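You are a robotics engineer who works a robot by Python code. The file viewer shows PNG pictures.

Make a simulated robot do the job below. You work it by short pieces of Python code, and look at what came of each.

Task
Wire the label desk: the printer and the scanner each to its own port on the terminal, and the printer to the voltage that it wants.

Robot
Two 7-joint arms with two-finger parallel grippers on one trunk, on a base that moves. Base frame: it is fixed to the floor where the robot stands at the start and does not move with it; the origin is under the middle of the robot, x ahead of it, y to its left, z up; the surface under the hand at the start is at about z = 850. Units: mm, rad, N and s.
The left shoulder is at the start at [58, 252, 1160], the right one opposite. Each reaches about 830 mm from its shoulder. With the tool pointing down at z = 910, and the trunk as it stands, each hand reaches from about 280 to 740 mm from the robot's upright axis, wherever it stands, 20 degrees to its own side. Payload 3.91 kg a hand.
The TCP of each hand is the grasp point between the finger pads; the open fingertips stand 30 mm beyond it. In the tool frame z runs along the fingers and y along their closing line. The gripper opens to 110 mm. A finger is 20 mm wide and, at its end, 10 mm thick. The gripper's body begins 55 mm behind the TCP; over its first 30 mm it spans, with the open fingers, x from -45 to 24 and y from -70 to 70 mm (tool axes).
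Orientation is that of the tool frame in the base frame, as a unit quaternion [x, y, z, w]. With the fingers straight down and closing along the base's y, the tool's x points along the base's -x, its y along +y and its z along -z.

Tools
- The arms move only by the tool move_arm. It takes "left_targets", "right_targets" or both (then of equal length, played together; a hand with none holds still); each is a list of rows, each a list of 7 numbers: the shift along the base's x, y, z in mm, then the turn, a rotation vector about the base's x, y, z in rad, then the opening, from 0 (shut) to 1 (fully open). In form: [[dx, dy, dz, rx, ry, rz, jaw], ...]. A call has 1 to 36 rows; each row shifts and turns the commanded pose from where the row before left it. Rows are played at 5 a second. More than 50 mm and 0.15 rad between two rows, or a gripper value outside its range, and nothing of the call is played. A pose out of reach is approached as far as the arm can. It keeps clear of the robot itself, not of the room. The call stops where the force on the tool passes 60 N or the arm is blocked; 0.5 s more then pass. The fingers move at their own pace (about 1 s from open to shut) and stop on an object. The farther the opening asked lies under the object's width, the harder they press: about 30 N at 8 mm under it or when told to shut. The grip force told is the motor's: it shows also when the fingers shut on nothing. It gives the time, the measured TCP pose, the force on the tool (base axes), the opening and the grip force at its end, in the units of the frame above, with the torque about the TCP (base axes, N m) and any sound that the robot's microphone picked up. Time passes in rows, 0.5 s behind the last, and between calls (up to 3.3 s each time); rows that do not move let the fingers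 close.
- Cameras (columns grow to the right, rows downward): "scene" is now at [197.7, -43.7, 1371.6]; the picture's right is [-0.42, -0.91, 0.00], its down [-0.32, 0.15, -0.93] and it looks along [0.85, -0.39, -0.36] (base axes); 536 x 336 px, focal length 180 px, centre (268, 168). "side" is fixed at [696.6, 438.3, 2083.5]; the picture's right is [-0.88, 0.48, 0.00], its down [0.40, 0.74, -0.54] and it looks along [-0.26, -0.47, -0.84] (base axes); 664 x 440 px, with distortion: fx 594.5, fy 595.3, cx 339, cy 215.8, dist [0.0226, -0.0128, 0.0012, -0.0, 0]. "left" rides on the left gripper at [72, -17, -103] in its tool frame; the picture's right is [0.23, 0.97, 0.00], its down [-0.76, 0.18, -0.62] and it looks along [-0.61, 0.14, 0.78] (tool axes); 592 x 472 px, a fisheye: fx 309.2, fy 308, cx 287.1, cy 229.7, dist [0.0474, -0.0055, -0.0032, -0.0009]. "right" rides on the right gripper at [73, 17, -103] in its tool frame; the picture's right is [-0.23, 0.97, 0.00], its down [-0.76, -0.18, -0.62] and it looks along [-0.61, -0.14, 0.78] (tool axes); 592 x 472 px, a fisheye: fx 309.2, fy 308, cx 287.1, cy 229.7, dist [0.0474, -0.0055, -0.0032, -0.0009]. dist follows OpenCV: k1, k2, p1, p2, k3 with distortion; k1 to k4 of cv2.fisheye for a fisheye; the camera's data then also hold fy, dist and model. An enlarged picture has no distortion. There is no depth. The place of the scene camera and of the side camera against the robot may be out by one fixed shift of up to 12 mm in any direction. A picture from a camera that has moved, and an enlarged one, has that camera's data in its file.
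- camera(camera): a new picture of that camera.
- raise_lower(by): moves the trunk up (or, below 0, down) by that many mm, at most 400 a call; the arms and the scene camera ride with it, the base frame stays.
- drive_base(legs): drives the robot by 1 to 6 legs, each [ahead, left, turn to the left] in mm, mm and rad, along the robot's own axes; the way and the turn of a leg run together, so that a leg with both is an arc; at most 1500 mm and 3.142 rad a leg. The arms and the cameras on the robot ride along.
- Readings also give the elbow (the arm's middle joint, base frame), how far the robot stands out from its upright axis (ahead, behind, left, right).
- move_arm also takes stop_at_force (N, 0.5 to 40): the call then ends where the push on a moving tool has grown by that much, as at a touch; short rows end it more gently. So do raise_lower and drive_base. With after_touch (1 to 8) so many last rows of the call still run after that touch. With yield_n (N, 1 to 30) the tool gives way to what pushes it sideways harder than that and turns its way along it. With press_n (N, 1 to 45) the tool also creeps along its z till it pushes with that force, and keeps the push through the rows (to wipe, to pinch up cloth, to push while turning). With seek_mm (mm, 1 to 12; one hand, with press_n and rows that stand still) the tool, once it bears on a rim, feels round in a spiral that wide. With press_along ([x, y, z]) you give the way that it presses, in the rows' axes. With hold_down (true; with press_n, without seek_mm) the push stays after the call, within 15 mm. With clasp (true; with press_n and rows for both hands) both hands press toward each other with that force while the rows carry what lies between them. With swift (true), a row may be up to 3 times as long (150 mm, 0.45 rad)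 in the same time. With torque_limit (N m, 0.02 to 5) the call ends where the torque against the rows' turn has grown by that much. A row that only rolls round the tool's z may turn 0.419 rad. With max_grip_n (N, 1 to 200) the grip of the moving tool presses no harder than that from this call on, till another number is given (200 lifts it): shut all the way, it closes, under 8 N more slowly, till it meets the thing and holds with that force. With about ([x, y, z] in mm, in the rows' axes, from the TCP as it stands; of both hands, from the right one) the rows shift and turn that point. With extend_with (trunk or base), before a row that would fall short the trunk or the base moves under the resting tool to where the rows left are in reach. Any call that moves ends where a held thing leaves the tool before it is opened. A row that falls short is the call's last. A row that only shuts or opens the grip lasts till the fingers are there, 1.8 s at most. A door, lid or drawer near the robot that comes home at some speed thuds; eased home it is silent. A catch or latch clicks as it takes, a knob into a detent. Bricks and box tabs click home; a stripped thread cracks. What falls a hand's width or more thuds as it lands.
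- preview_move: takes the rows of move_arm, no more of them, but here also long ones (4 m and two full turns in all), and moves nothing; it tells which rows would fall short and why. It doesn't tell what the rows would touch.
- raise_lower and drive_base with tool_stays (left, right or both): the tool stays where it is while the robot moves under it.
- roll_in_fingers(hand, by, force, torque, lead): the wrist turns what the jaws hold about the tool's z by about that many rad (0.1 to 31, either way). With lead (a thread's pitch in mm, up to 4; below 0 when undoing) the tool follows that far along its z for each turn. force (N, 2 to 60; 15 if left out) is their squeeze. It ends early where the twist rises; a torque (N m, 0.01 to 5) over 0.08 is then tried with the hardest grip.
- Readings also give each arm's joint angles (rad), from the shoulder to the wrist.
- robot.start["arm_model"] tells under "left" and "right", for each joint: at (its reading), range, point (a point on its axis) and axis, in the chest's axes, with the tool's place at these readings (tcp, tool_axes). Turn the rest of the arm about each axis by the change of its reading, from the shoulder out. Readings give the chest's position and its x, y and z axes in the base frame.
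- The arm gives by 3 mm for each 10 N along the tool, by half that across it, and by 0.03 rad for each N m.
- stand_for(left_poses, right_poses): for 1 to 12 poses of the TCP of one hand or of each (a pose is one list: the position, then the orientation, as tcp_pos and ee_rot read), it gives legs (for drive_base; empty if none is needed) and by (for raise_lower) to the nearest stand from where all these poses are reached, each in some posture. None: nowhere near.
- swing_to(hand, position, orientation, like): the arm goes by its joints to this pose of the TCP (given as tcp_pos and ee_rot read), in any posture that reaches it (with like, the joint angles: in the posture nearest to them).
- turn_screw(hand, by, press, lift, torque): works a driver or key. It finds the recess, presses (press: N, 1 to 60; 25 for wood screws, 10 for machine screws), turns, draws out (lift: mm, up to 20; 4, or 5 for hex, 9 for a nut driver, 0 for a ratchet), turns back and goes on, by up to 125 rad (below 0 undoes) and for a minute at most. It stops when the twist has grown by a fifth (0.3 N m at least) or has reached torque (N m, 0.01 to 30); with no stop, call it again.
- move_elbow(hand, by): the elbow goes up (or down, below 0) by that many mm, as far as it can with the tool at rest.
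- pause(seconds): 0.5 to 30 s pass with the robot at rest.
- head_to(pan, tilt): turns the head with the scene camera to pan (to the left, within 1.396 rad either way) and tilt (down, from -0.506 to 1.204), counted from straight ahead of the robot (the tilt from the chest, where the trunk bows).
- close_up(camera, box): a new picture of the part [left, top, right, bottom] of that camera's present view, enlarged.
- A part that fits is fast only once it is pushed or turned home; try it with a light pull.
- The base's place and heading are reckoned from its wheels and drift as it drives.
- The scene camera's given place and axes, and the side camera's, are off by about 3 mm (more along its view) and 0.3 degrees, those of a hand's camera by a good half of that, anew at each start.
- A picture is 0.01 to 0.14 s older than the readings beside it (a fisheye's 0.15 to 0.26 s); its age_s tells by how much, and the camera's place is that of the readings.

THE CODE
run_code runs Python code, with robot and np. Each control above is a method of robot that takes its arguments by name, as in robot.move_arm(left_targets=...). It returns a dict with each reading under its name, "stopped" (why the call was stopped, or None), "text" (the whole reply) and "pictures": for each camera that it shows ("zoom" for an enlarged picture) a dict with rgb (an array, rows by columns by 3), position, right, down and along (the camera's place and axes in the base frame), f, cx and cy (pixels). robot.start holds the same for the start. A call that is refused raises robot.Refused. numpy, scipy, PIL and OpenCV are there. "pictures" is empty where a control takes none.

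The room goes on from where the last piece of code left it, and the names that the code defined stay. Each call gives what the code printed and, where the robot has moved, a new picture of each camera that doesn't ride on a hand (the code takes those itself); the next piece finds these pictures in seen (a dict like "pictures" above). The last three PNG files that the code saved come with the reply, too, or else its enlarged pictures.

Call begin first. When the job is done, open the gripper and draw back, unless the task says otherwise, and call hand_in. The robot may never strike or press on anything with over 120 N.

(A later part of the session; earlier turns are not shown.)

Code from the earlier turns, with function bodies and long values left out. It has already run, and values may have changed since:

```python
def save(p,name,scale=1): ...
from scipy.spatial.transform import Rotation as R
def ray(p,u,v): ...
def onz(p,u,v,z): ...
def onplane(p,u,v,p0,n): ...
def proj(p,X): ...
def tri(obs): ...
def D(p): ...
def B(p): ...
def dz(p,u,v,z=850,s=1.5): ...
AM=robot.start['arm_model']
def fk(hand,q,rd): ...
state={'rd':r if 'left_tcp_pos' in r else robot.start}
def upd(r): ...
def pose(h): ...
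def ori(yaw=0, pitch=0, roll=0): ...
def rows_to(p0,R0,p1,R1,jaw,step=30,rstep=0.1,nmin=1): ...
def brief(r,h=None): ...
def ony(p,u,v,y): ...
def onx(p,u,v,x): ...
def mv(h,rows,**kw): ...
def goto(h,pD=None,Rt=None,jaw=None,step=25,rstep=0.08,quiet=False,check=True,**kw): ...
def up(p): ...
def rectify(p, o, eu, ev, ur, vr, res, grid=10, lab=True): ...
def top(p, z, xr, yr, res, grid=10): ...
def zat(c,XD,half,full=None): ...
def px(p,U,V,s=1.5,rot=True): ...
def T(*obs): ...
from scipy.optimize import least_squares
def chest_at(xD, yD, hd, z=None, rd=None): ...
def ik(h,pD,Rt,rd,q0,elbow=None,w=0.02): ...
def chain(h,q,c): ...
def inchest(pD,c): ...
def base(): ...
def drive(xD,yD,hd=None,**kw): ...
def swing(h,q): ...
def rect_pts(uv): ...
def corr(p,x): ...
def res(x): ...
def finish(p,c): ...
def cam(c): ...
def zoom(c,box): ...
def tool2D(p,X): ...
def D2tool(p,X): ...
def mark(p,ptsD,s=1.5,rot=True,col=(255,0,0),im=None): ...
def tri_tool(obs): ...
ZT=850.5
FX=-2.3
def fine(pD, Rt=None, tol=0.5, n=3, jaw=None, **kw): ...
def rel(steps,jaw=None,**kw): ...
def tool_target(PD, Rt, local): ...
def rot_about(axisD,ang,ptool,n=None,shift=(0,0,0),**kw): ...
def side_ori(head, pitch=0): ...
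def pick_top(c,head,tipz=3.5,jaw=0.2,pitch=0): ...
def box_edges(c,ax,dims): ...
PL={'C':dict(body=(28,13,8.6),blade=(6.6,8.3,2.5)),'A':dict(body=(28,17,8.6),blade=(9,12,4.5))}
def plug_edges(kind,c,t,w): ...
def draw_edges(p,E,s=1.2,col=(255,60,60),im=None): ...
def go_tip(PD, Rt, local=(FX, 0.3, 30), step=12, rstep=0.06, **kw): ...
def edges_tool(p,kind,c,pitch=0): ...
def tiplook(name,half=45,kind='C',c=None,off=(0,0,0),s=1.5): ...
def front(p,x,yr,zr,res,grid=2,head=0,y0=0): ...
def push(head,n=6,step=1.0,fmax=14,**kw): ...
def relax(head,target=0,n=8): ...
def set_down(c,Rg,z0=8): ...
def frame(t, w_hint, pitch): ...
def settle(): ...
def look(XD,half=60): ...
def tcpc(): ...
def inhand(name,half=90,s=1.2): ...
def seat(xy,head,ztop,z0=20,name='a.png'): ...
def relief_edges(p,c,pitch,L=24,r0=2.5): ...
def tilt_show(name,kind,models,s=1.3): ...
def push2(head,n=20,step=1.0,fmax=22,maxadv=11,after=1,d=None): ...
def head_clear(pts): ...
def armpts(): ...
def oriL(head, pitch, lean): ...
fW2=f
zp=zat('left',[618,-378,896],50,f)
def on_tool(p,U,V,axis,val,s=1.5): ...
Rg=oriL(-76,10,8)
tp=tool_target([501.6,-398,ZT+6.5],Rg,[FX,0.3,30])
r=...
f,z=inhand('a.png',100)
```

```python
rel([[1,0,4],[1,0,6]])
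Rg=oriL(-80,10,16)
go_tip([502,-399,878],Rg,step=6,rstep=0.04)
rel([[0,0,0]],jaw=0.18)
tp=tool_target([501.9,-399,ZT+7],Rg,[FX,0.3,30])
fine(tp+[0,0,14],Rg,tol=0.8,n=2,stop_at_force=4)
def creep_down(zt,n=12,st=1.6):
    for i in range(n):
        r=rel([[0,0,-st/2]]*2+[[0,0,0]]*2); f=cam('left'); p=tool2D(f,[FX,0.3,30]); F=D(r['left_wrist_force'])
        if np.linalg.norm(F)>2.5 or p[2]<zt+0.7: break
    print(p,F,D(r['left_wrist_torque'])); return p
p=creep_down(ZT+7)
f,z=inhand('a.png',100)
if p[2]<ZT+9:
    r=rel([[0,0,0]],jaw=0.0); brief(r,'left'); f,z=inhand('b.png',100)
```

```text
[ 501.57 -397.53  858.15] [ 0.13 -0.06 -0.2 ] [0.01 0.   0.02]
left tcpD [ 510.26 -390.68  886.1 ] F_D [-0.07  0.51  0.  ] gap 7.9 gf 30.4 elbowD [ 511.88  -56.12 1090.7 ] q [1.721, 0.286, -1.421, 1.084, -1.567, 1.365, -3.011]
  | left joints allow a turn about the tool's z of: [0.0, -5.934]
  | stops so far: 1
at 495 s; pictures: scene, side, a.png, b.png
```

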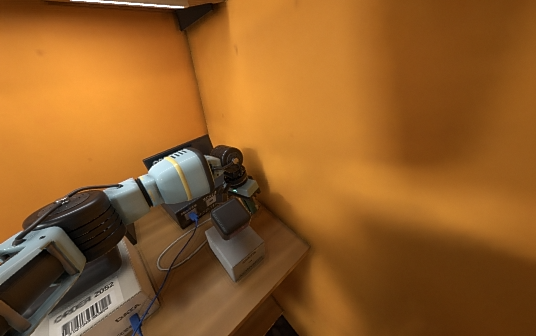

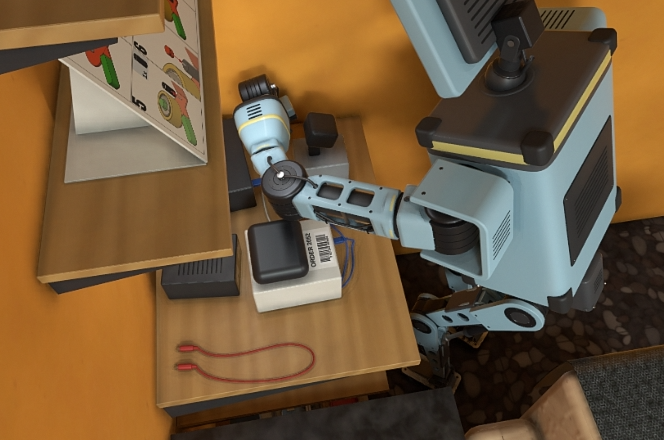

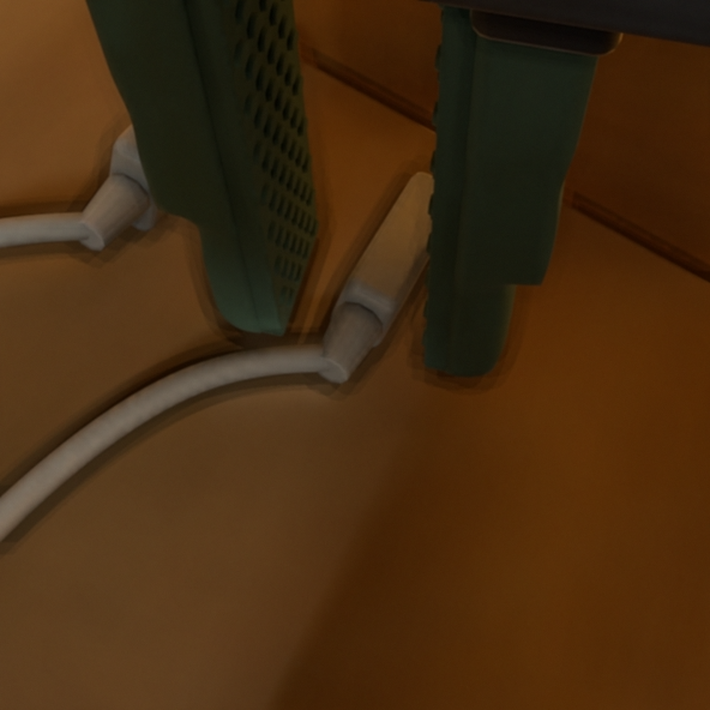

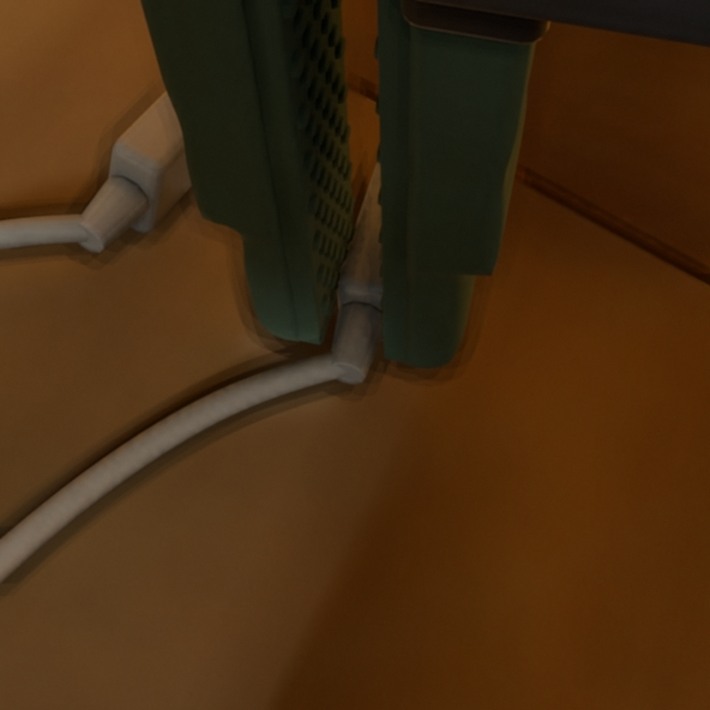

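```python
go_tip([515,-392,900],oriL(-76,10,14),step=6,stop_at_force=5)
go_tip([540,-370,935],oriL(-70,5,5),step=8)
f,z=inhand('a.png',140)
def hang_frame(nh,pitch):
    n_=np.array([np.cos(np.radians(nh)),np.sin(np.radians(nh)),0]); w_=np.cross([0,0,1],n_)
    Rh=frame([0,0,-1],w_,pitch); assert D(Rh.apply([0,0,1]))@n_<0; return Rh
q0=np.array([1.9,0.6,-1.9,2.0,-2.0,1.5,-1.0])
for st in [(-150,-40,-20),(-200,-60,-30),(-250,-80,-25),(-150,-80,-45),(-250,-80,-45)]:
    c=chest_at(*st)
    for nh,pt in [(150,35),(180,35),(180,50),(210,40)]:
        Rh=hang_frame(nh,pt); tp=tool_target([262,-130,810],Rh,[0,0,30]); best=None
        for q7 in (-1,1.5):
            q0[6]=q7; q,e,pts=ik('left',tp,Rh,c,q0)
            if best is None or e<best[1]-0.5: best=(q,e,pts)
        print(st,nh,pt,best[0],round(best[1],1),best[2][3].round())
```

```text
(-150, -40, -20) 150 35 [ 2.05 -0.01 -2.51  2.2  -2.8   1.55  2.55] 14.9 [ 291.   41. 1170.]
(-150, -40, -20) 180 35 [ 1.72  0.06 -2.15  2.   -2.67  1.95  2.48] 0.0 [ 283.   62. 1070.]
(-150, -40, -20) 180 50 [ 1.41  0.28 -1.68  2.04 -2.8   1.94  2.01] 0.0 [265. 143. 990.]
(-150, -40, -20) 210 40 [ 1.78 -0.09 -2.08  1.71 -2.15  1.95  2.79] 0.0 [ 267.   15. 1092.]
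(-200, -60, -30) 150 35 [ 2.05  0.3  -2.51  2.27 -2.8   1.57  2.47] 33.5 [ 292.   38. 1169.]
(-200, -60, -30) 180 35 [ 1.71  0.37 -2.14  2.12 -2.75  1.95  2.47] 0.0 [ 283.   62. 1071.]
(-200, -60, -30) 180 50 [ 1.39  0.58 -1.62  2.16 -2.8   1.89  2.03] 0.0 [ 261.  144. 1005.]
(-200, -60, -30) 210 40 [ 1.8   0.22 -2.08  1.85 -2.2   1.95  2.82] 0.0 [ 273.    9. 1096.]
(-250, -80, -25) 150 35 [ 2.12  0.37 -2.51  2.16 -2.8   1.31  2.31] 40.1 [ 235.   83. 1191.]
(-250, -80, -25) 180 35 [ 1.77  0.42 -2.14  2.03 -2.8   1.76  2.35] 0.0 [ 226.   96. 1089.]
(-250, -80, -25) 180 50 [ 1.4   0.6  -1.55  2.05 -2.8   1.73  1.86] 0.0 [ 194.  168. 1012.]
(-250, -80, -25) 210 40 [ 1.7   0.29 -1.92  1.76 -2.42  1.95  2.54] 0.0 [ 214.   54. 1069.]
(-150, -80, -45) 150 35 [ 1.83  0.44 -2.51  2.45 -2.8   1.95  2.66] 45.0 [ 367.  -65. 1102.]
(-150, -80, -45) 180 35 [ 1.92  0.16 -2.51  2.35 -2.23  1.95 -2.94] 22.7 [ 321. -150. 1126.]
(-150, -80, -45) 180 50 [ 1.71  0.66 -2.16  2.45 -2.58  1.95  2.73] 0.0 [ 381.    2. 1080.]
(-150, -80, -45) 210 40 [ 2.01  0.21 -2.42  2.17 -1.87  1.73 -2.9 ] 0.0 [ 332. -140. 1159.]
(-250, -80, -45) 150 35 [ 2.04  0.78 -2.51  2.38 -2.8   1.6   2.34] 60.5 [ 297.   37. 1162.]
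(-250, -80, -45) 180 35 [ 1.78  0.75 -2.3   2.28 -2.8   1.91  2.61] 0.0 [ 289.   29. 1100.]
(-250, -80, -45) 180 50 [ 1.68  0.97 -1.98  2.32 -2.69  1.71  2.33] 0.0 [ 287.  102. 1096.]
(-250, -80, -45) 210 40 [ 1.79  0.66 -2.1   2.06 -2.27  1.95  2.88] 0.0 [ 285.   -5. 1103.]
at 499 s; pictures: scene, side, a.png
```

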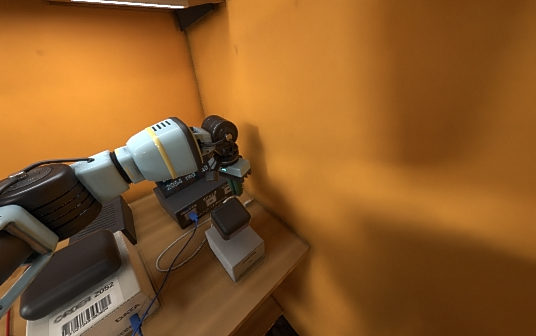

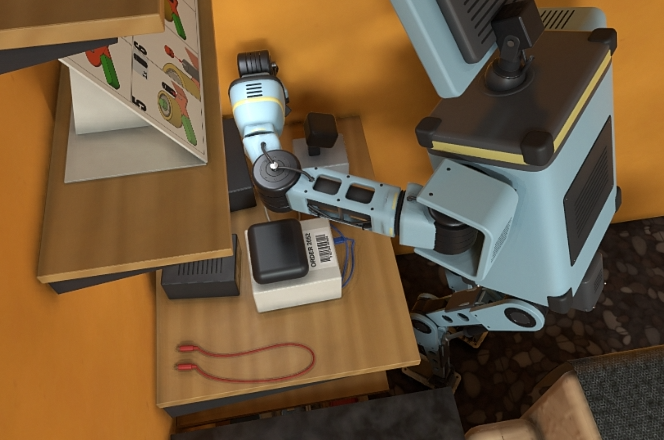

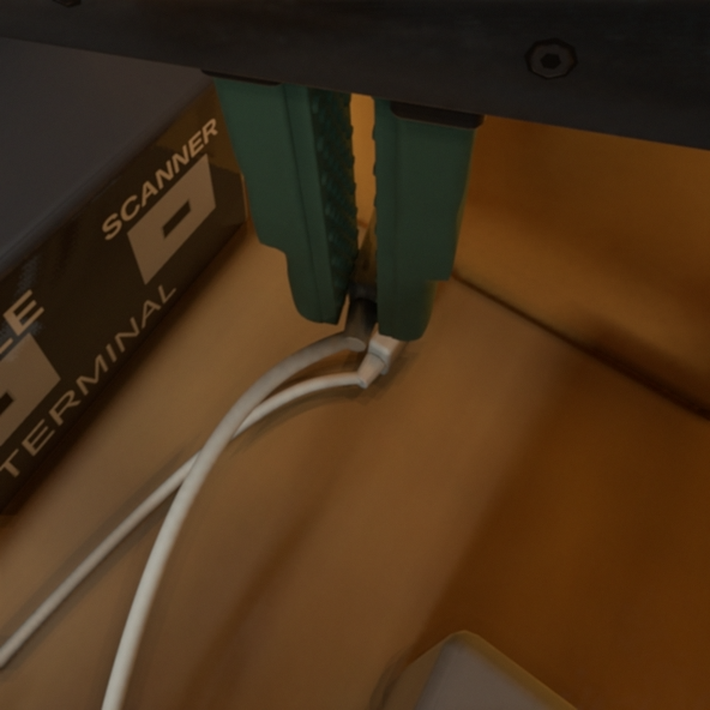

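```python
go_tip([545,-280,950],ori(-72,0),step=10,stop_at_force=6)
go_tip([530,-175,965],ori(-80,0),step=10,stop_at_force=6)
save(zoom('scene',[110,160,290,290]),'a.png',1.6)
go_tip([430,-160,950],ori(-100,0),step=10,stop_at_force=6); brief(state['rd'],'left')
settle(); f=cam('left'); save(up(f),'b.png',1.5)
```

```text
left tcpD [ 429.3  -156.69  980.6 ] F_D [-0.15 -0.79  0.8 ] gap 7.8 gf 30.3 elbowD [ 565.37  120.43 1148.7 ] q [1.871, 0.853, -1.459, 2.239, -1.607, 1.634, -2.77]
  | left joints allow a turn about the tool's z of: [0.175, -5.76]
  | stops so far: 1
at 513 s; pictures: scene, side, a.png, b.png
```

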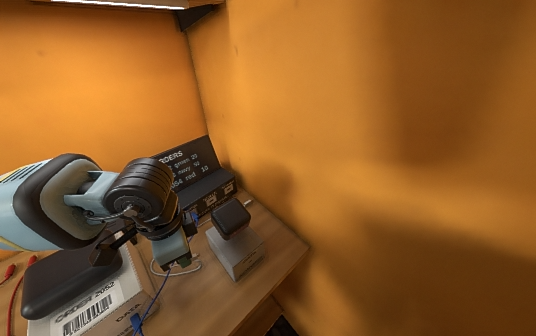

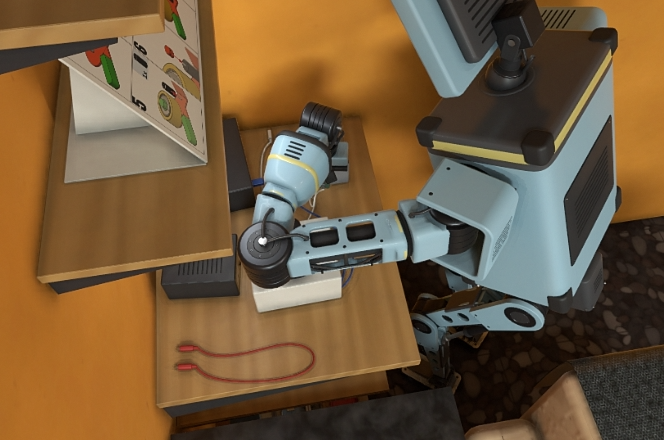

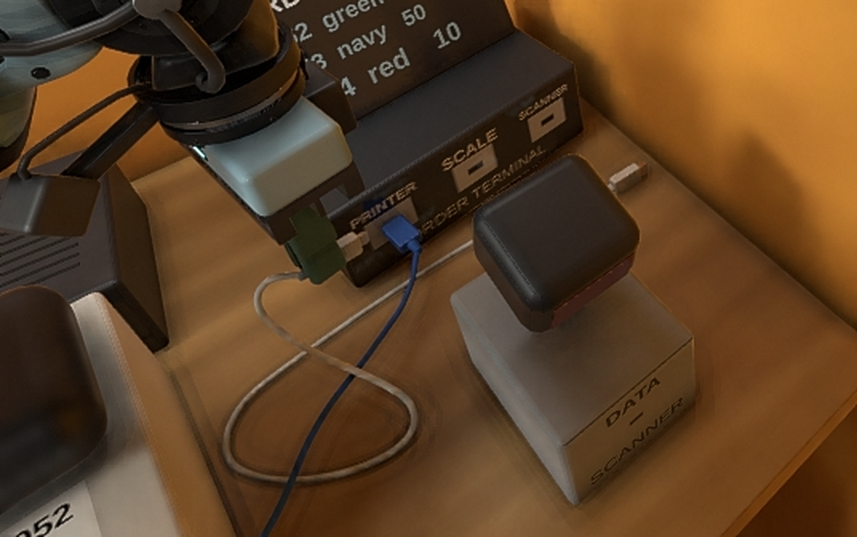

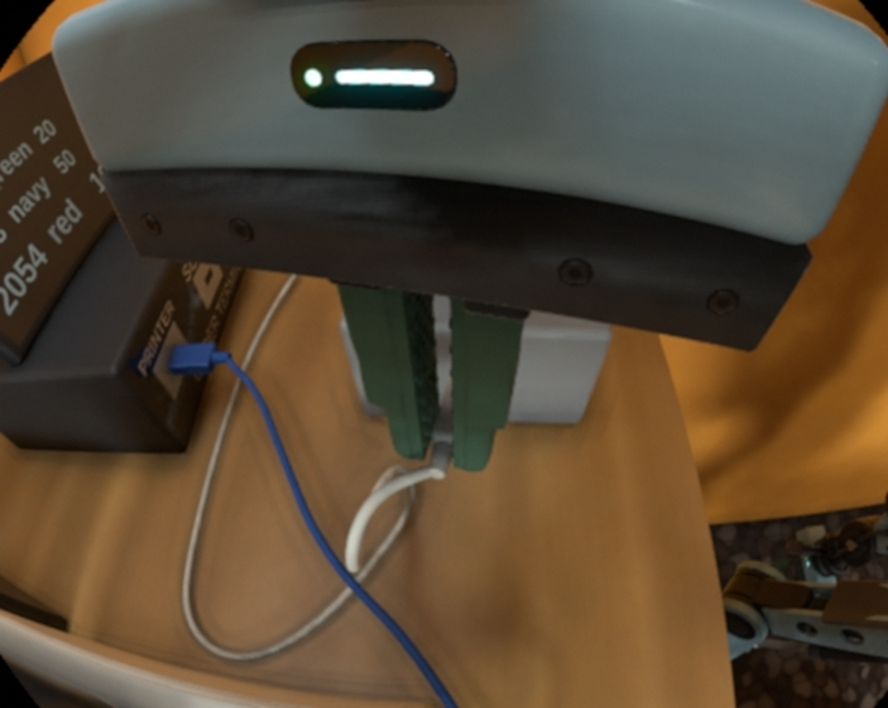

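```python
go_tip([400,-155,945],ori(-85,0),step=10)
r=drive(-40,-50,-42,tool_stays='left')
if not r['stopped']: r=drive(-110,-60,-22,tool_stays='left')
assert not r['stopped']
go_tip([300,-150,905],ori(-105,0),step=10); brief(state['rd'],'left')
settle(); f=cam('left'); save(up(f),'a.png',1.5)
save(top(f,ZT,(220,600),(-330,0),2.4,20),'b.png')
```

```text
base [-39.8 -51.7 -42.2] stands [453.0, 280.0, 571.0, 334.0]
left tcpD [ 401.62 -152.11  973.9 ] F_D [-0.09 -0.66  0.7 ] gap 7.8 gf 30.3 elbowD [ 497.5   141.48 1151.9 ] q [1.88, 0.946, -1.475, 2.204, -1.607, 1.614, -2.639]
right tcpD [-184.19 -239.69  363.2 ] F_D [-0.06  0.19  0.3 ] gap 21.5 gf 0.0 elbowD [-256.76 -210.2   855.5 ] q [-0.014, 0.038, -0.119, 0.653, -2.264, 0.068, -1.522]
  | stops so far: 1
base [-95.6 -54.2 -26.1] stands [550.0, 280.0, 473.0, 334.0]
left tcpD [ 402.85 -151.05  975.2 ] F_D [-0.47 -0.16 -0.5 ] gap 7.8 gf 30.5 elbowD [ 395.14  155.48 1147.8 ] q [1.894, 0.574, -1.478, 1.775, -1.634, 1.63, -2.969]
right tcpD [-183.11 -275.25  362.5 ] F_D [-0.03 -0.54  0.4 ] gap 21.5 gf 0.2 elbowD [-263.94 -267.62  850.7 ] q [-0.014, 0.038, -0.119, 0.653, -2.264, 0.068, -1.522]
  | stops so far: 1
  | cut short: leg 1
left tcpD [ 299.16 -147.34  935.2 ] F_D [ 0.03  0.22 -1.  ] gap 7.8 gf 30.3 elbowD [ 397.3   146.39 1124.2 ] q [1.817, 0.539, -1.539, 2.072, -1.723, 1.592, -2.988]
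  | left joints allow a turn about the tool's z of: [0.0, -6.109]
  | stops so far: 1
at 522 s; pictures: scene, side, a.png, b.png
```

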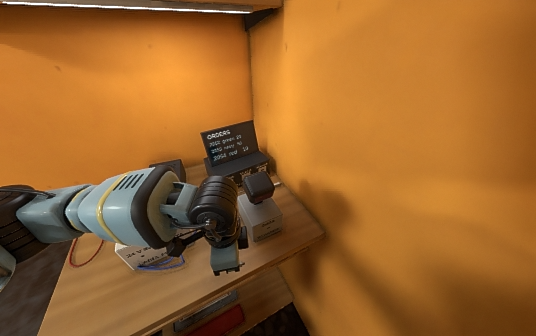

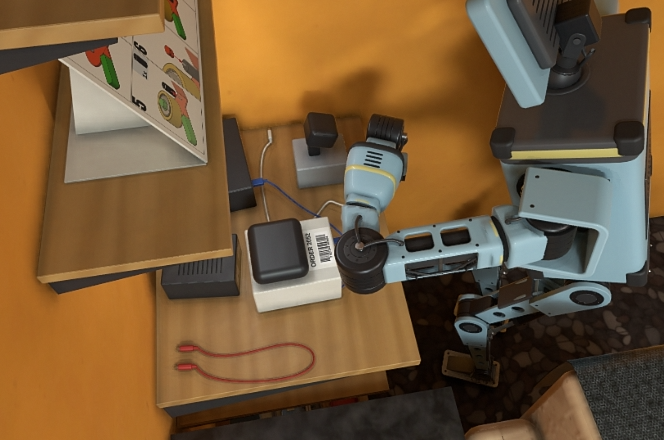

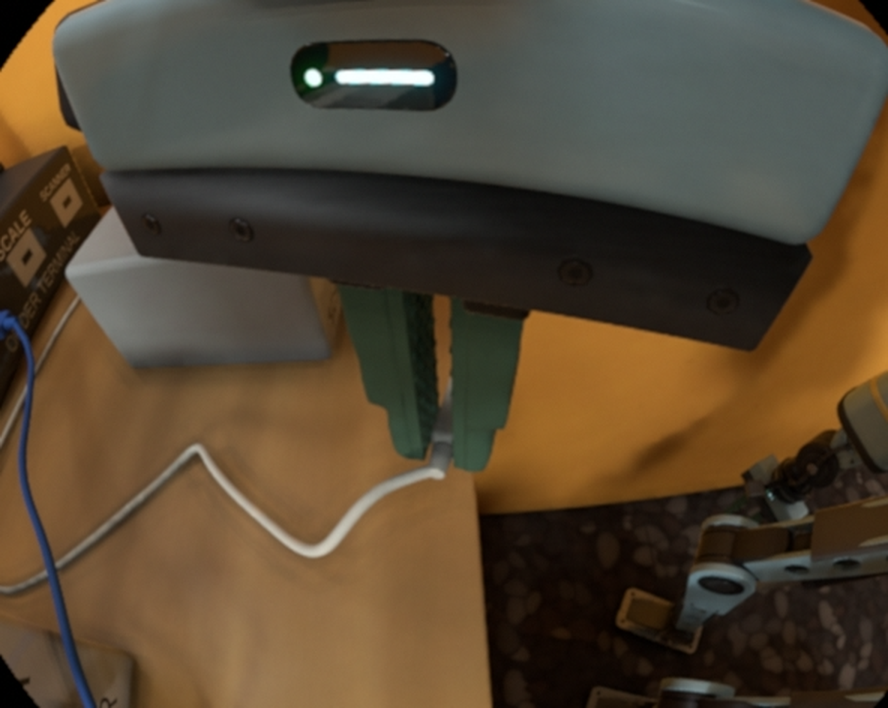

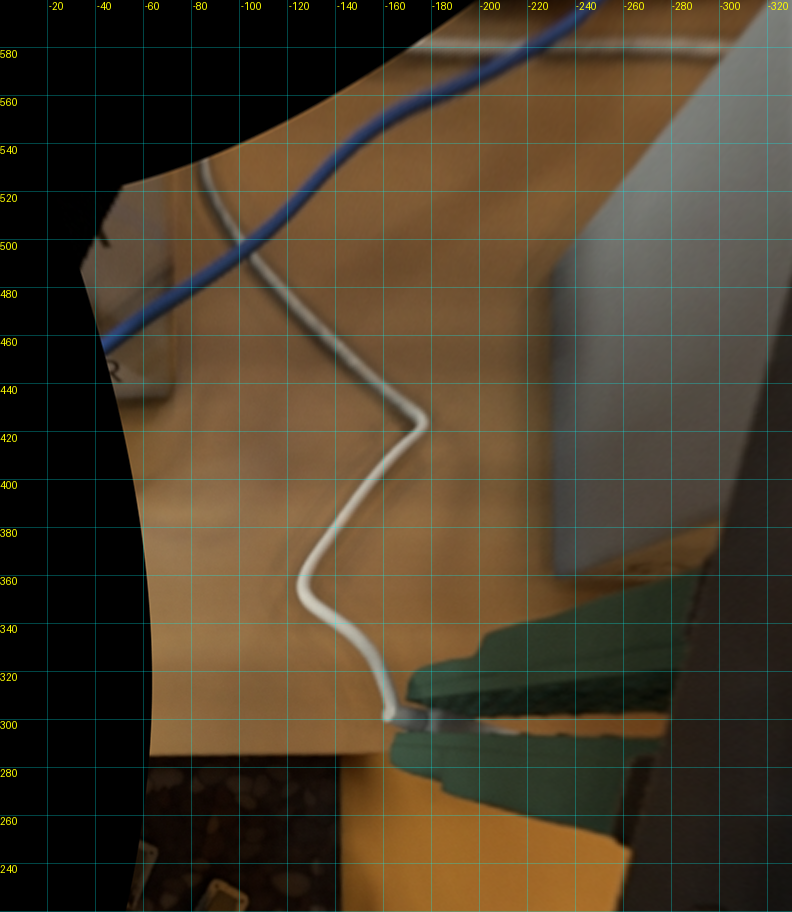

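```python
go_tip([262,-145,875],ori(-108,0),step=8)
go_tip([250,-140,850],ori(-110,0),step=6)
f,z=inhand('a.png',150)
rel([[0,0,0]],jaw=0.11); rel([[0,0,0]]*2,jaw=0.3)
rel([[0,0,10]]*4)
upd(robot.pause(seconds=1.5))
f=cam('left'); save(up(f),'b.png',1.5)
save(zoom('scene',[150,220,300,330]),'c.png',1.6)
```

```text
at 530 s; pictures: scene, side, a.png, b.png, c.png
```

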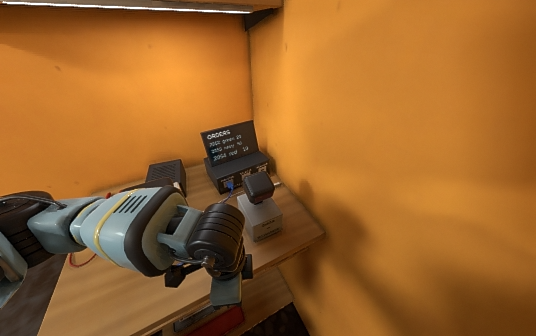

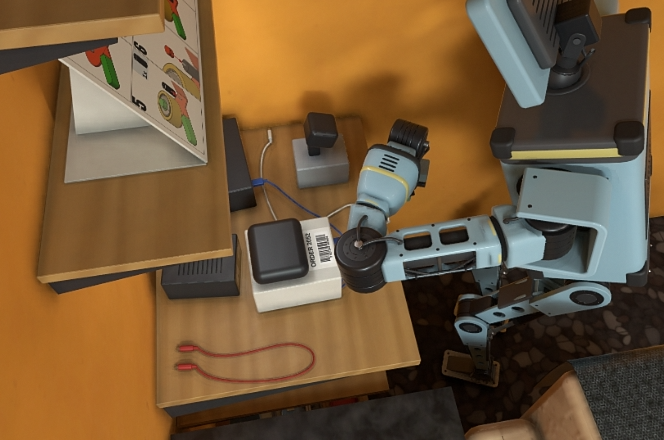

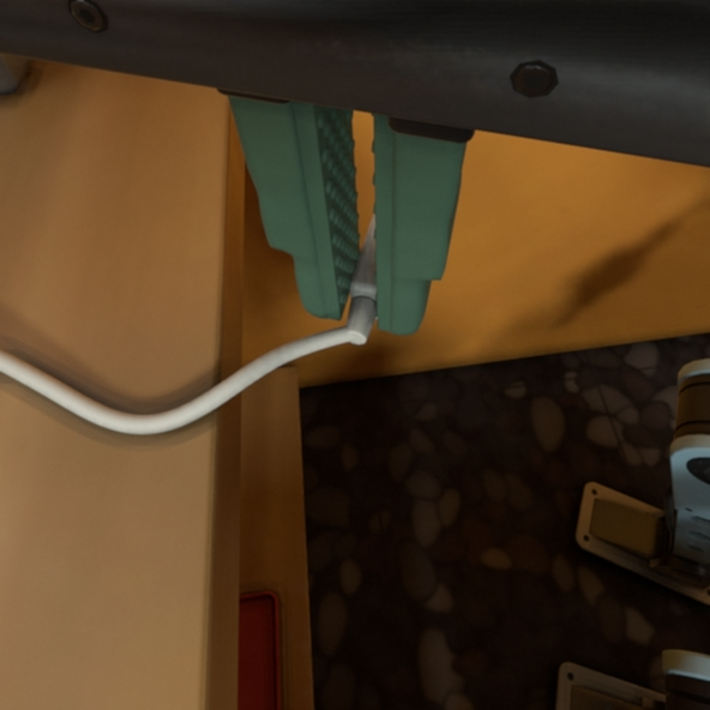

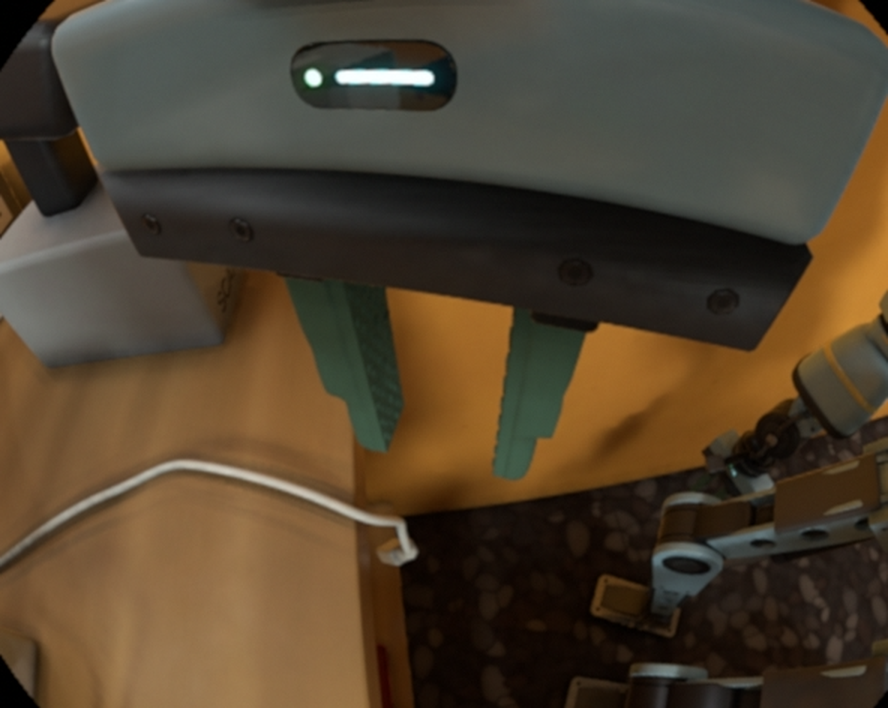

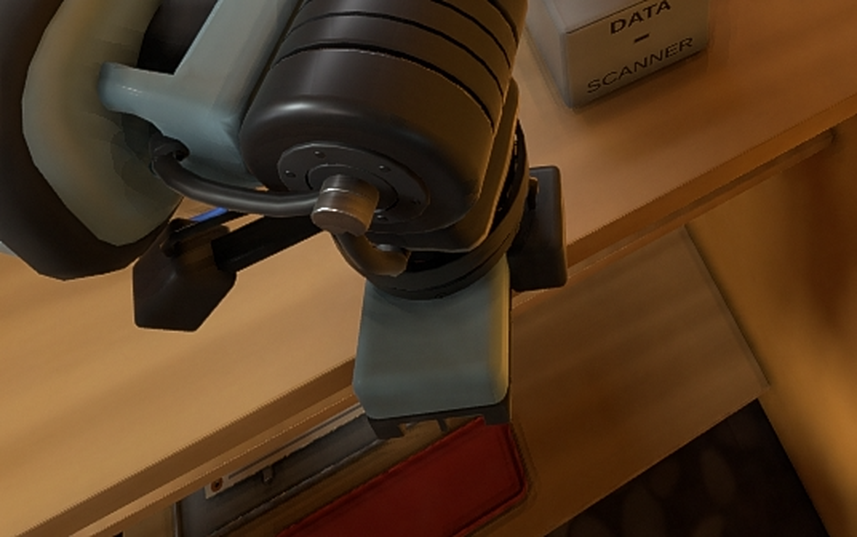

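```python
Pg=D(onz(*px(f,400,548),815)); print(Pg)
zg1=zat('left',Pg,50,f); save(up(zg1),'a.png',1.2)
go_tip([235,-100,915],ori(-40,0),step=12,rstep=0.09)
go_tip([225,-90,880],ori(0,10),step=12,rstep=0.09); brief(state['rd'],'left')
f,zg2=look(Pg,60); save(up(zg2),'b.png',1.2); save(up(f),'c.png',1.2)
```

```text
[ 271.78 -126.58  815.  ]
left tcpD [216.43 -89.41 909.6 ] F_D [-0.54  0.34  0.  ] gap 32.8 gf 0.1 elbowD [ 387.49  139.85 1086.4 ] q [1.696, 0.517, -1.62, 2.45, -1.993, 1.763, -0.768]
  | left joints allow a turn about the tool's z of: [2.443, -3.84]
  | stops so far: 1
at 536 s; pictures: scene, side, a.png, b.png, c.png
```

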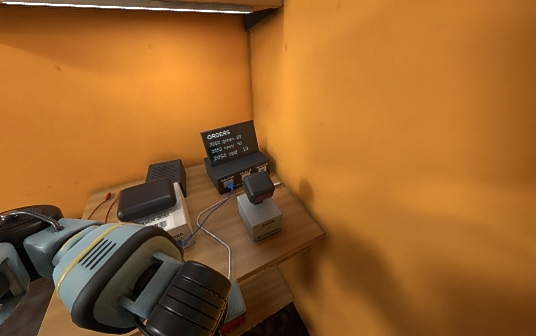

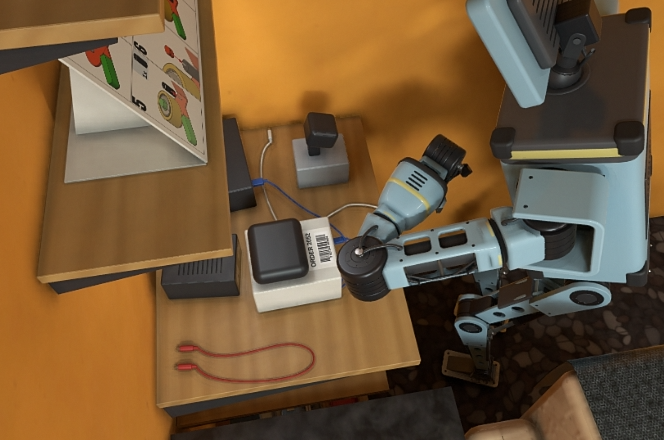

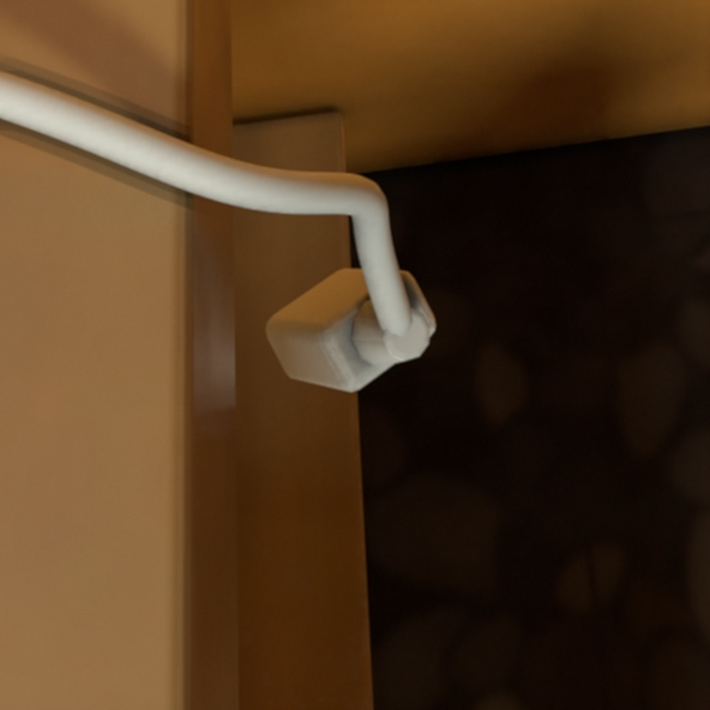

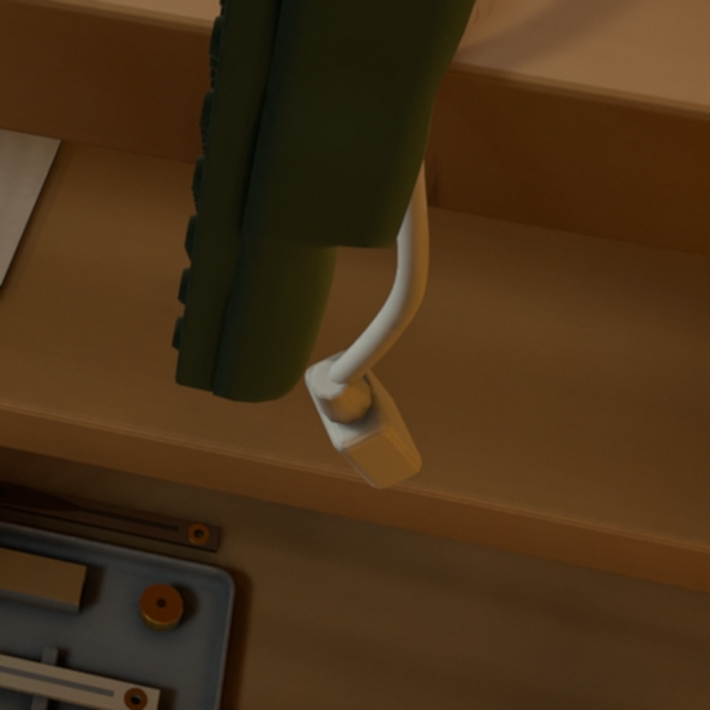

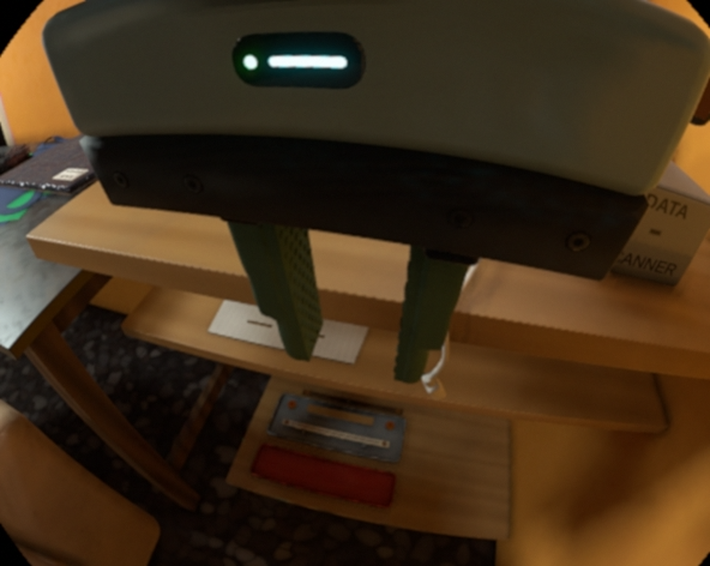

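```python
def fit_plug(kind,obs,c0,t0,w0):
    # obs: list of (view,U,V,(it,iw,in)) with signs of body corner, or 'relief'
    d=np.array(PL[kind]['body'])/2-0.55
    t0=np.array(t0,float);t0/=np.linalg.norm(t0); w0=np.array(w0,float); w0-=t0*(w0@t0); w0/=np.linalg.norm(w0)
    M0=np.stack([t0,w0,np.cross(t0,w0)],1)
    def loc(k): return np.array([-24.,0,0]) if isinstance(k,str) else d*np.array(k)
    def res(x):
        M=R.from_rotvec(x[3:]).as_matrix()@M0; out=[]
        for p,U,V,k in obs:
            X=B(x[:3]+M@loc(k)); o,dd=ray(*px(p,U,V,1.2)); v=X-o; out.append(v-dd*(v@dd))
        return np.concatenate(out)
    s=least_squares(res,np.r_[c0,0,0,0]); M=R.from_rotvec(s.x[3:]).as_matrix()@M0
    print('rms',np.sqrt(np.mean(s.fun**2)*3).round(2),'c',s.x[:3],'t',M[:,0],'w',M[:,1],'n',M[:,2])
    return s.x[:3],M[:,0],M[:,1],M[:,2]
print(T(px(zg1,405,338,1.2),px(zg2,333,382,1.2)))
# t down, w toward (+x,+y), n = t x w -> (+x,-y)
obs=[(zg1,355,390,(-1,1,-1)),(zg1,436,325,(-1,-1,-1)),(zg1,403,272,(-1,-1,1)),(zg1,322,332,(-1,1,1)),(zg1,268,327,(1,1,1)),(zg1,292,378,(1,1,-1)),(zg1,345,269,(1,-1,1)),(zg1,405,338,'relief'),
     (zg2,306,372,(-1,1,-1)),(zg2,342,450,(-1,-1,-1)),(zg2,384,428,(-1,-1,1)),(zg2,378,487,(1,-1,-1)),(zg2,421,467,(1,-1,1)),(zg2,333,382,'relief')]
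cP,tP,wP,nP=fit_plug('C',obs,[275,-126,805],[0,0,-1],[0.7,0.7,0])
for zz,nm in [(zg1,'a.png'),(zg2,'b.png')]: draw_edges(zz,plug_edges('C',cP,tP,wP)).save(nm)
```

```text
(array([ 268.88, -127.6 ,  806.08]), [1.19, 1.19])
rms 0.93 c [ 277.09 -134.9   786.8 ] t [ 0.37 -0.32 -0.87] w [0.82 0.56 0.14] n [ 0.44 -0.76  0.47]
at 536 s; pictures: a.png, b.png
```

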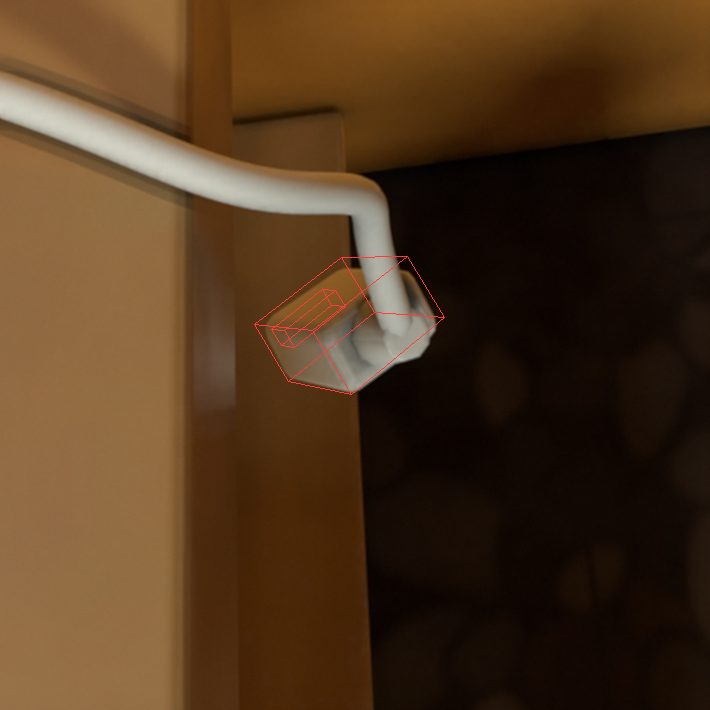

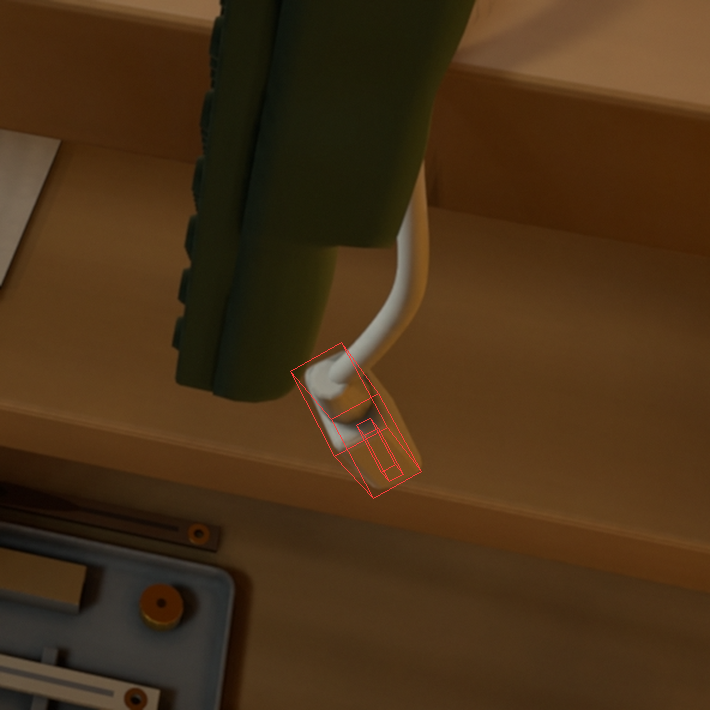

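```python
Rg=frame(tP,-wP,30); print('toolz',D(Rg.apply([0,0,1])),'x',D(Rg.apply([1,0,0])),'y',D(Rg.apply([0,1,0])),'z.n',D(Rg.apply([0,0,1]))@nP)
tipT=cP-2*tP+3.5*nP
tcpT=tool_target(tipT,Rg,[FX,0.3,30]); print(tipT,tcpT)
q0=np.array(state['rd']['left_joint angles']); print(q0, AM['left']['range'])
zc=state['rd']['chest position'][2]
for (x,y,h) in [(-95,-54,-26),(-200,-54,-26),(-250,-54,-26),(-330,-54,-26),(-250,-54,0),(-330,-54,0),(-250,0,-26),(-250,50,-26),(-200,50,-40),(-250,-120,0),(-330,-120,0)]:
  for dz in (0,-120):
    c=chest_at(x,y,h,zc+dz)
    q,e,pts=ik('left',tcpT,Rg,c,q0)
    q2,e2,pts2=ik('left',tcpT-70*D(Rg.apply([0,0,1])),Rg,c,q)
    print((x,y,h,dz),round(e,1),round(e2,1),np.round(q,2),'elbow',np.round(pts[3]), np.round(q2[3],2))
print(state['rd']['stands out'])
```

```text
toolz [ 0.57 -0.82 -0.03] x [-0.1  -0.1   0.99] y [-0.82 -0.56 -0.14] z.n 0.8660254037844384
[ 277.9  -136.93  790.19] [ 260.88 -112.33  793.38]
[ 1.7   0.52 -1.62  2.45 -1.99  1.76 -0.77] [[-1.15192, 2.96706], [-0.40143, 2.56563], [-2.56563, 2.56563], [0.03491, 2.51327], [-2.86234, 2.86234], [-2.00713, 2.00713], [-3.00197, 3.00197]]
(-95, -54, -26, 0) 0.0 0.0 [-0.03  0.45 -0.56  2.01 -2.17 -0.22 -0.99] elbow [ 25. 312. 882.] 2.09
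(-95, -54, -26, -120) 0.0 11.9 [-0.21  0.12 -0.27  2.41 -2.43  0.33 -0.89] elbow [-73. 251. 763.] 2.45
(-200, -54, -26, 0) 0.0 0.0 [ 0.24  0.56 -0.57  1.86 -2.02 -0.2  -0.89] elbow [  9. 305. 879.] 1.98
(-200, -54, -26, -120) 0.0 0.0 [ 0.1   0.22 -0.16  2.24 -2.36  0.42 -0.72] elbow [-75. 241. 730.] 2.38
(-250, -54, -26, 0) 0.0 0.0 [ 0.5   0.72 -0.83  1.76 -1.77 -0.35 -0.91] elbow [ 39. 309. 908.] 1.89
(-250, -54, -26, -120) 0.0 0.0 [ 0.23  0.3  -0.15  2.13 -2.29  0.41 -0.67] elbow [-72. 244. 730.] 2.27
(-330, -54, -26, 0) 0.0 0.0 [ 0.79  0.76 -1.03  1.53 -1.87 -0.4  -0.59] elbow [ 22. 288. 935.] 1.7
(-330, -54, -26, -120) 0.0 0.0 [ 0.46  0.47 -0.24  1.9  -2.14  0.31 -0.64] elbow [-66. 257. 752.] 2.07
(-250, -54, 0, 0) 0.0 0.0 [ 1.02  0.36 -1.36  1.39 -2.07 -0.28 -0.48] elbow [ -3. 286. 910.] 1.6
(-250, -54, 0, -120) 0.0 0.0 [ 0.75  0.24 -0.76  1.76 -2.22  0.32 -0.62] elbow [-65. 257. 748.] 1.96
(-330, -54, 0, 0) 0.0 0.0 [ 1.27  0.23 -1.59  1.03 -2.17 -0.45 -0.09] elbow [-24. 244. 954.] 1.31
(-330, -54, 0, -120) 0.0 0.0 [ 1.2   0.35 -1.19  1.45 -1.84 -0.01 -0.59] elbow [-39. 284. 830.] 1.69
(-250, 0, -26, 0) 0.0 0.0 [ 0.43  0.43 -0.59  1.69 -2.03 -0.11 -0.88] elbow [ -9. 299. 861.] 1.85
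(-250, 0, -26, -120) 0.0 0.0 [ 0.32  0.16 -0.22  2.05 -2.45  0.45 -0.65] elbow [-70. 242. 718.] 2.23
(-250, 50, -26, 0) 0.0 0.0 [ 0.47  0.27 -0.55  1.6  -2.1  -0.04 -0.92] elbow [-19. 296. 846.] 1.79
(-250, 50, -26, -120) 0.0 0.0 [ 0.4   0.05 -0.28  1.96 -2.59  0.45 -0.61] elbow [-65. 247. 716.] 2.16
(-200, 50, -40, 0) 0.0 0.0 [ 0.1   0.21 -0.26  1.86 -2.17 -0.06 -0.99] elbow [-12. 300. 849.] 1.99
(-200, 50, -40, -120) 0.0 0.0 [ 0.07 -0.08 -0.05  2.24 -2.57  0.45 -0.77] elbow [-77. 237. 726.] 2.39
(-250, -120, 0, 0) 0.0 0.0 [ 1.07  0.53 -1.43  1.47 -2.13 -0.36 -0.34] elbow [ -5. 272. 934.] 1.64
(-250, -120, 0, -120) 0.0 0.0 [ 0.79  0.48 -0.82  1.83 -2.    0.22 -0.66] elbow [-61. 265. 774.] 2.0
(-330, -120, 0, 0) 0.0 0.0 [ 1.3   0.39 -1.63  1.13 -2.21 -0.51 -0.02] elbow [-29. 229. 967.] 1.36
(-330, -120, 0, -120) 0.0 0.0 [ 1.34  0.55 -1.41  1.53 -1.97 -0.17 -0.28] elbow [-32. 279. 874.] 1.73
[420.0, 280.0, 454.0, 334.0]
at 536 s; pictures: none, as the robot has not moved
```

```python
s=cam('side'); save(s,'a.png',1.6); sc=cam('scene'); save(sc,'b.png',1.8)
print(base())
```

```text
(np.float64(-95.60169516395244), np.float64(-54.1886139495993), np.float64(-26.077186917769627))
at 536 s; pictures: a.png, b.png
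```

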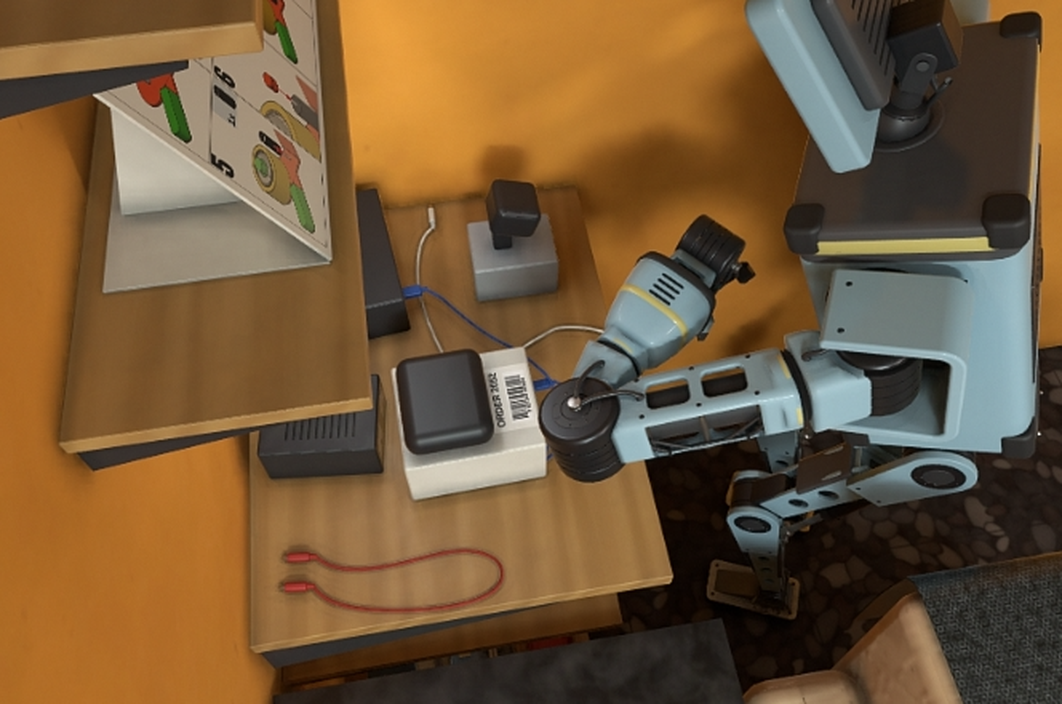

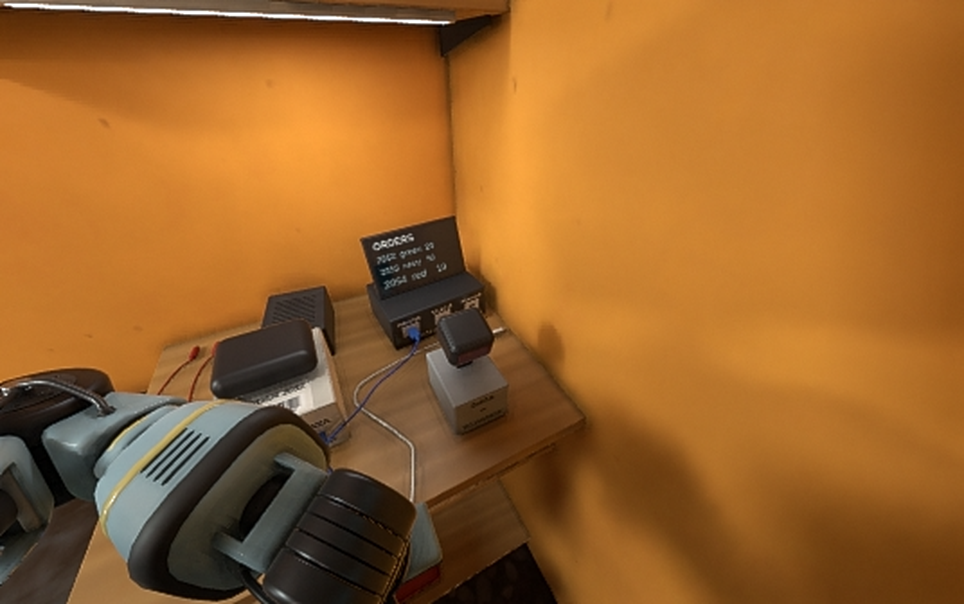

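```python
r=robot.head_to(pan=1.39,tilt=0.8); sc=cam('scene'); save(sc,'a.png',1.8)
robot.head_to(pan=-1.39,tilt=0.8); sc=cam('scene'); save(sc,'b.png',1.8)
rc=cam('right'); save(rc,'c.png',1.4); print(D(rc['position']),D(rc['along']),D(rc['down']))
upd(robot.head_to(pan=0,tilt=0.65));
```

```text
[-130.79 -269.71  478.2 ] [-0.46 -0.05 -0.89] [-0.89 -0.07  0.46]
at 543 s; pictures: scene, side, a.png, b.png, c.png
```

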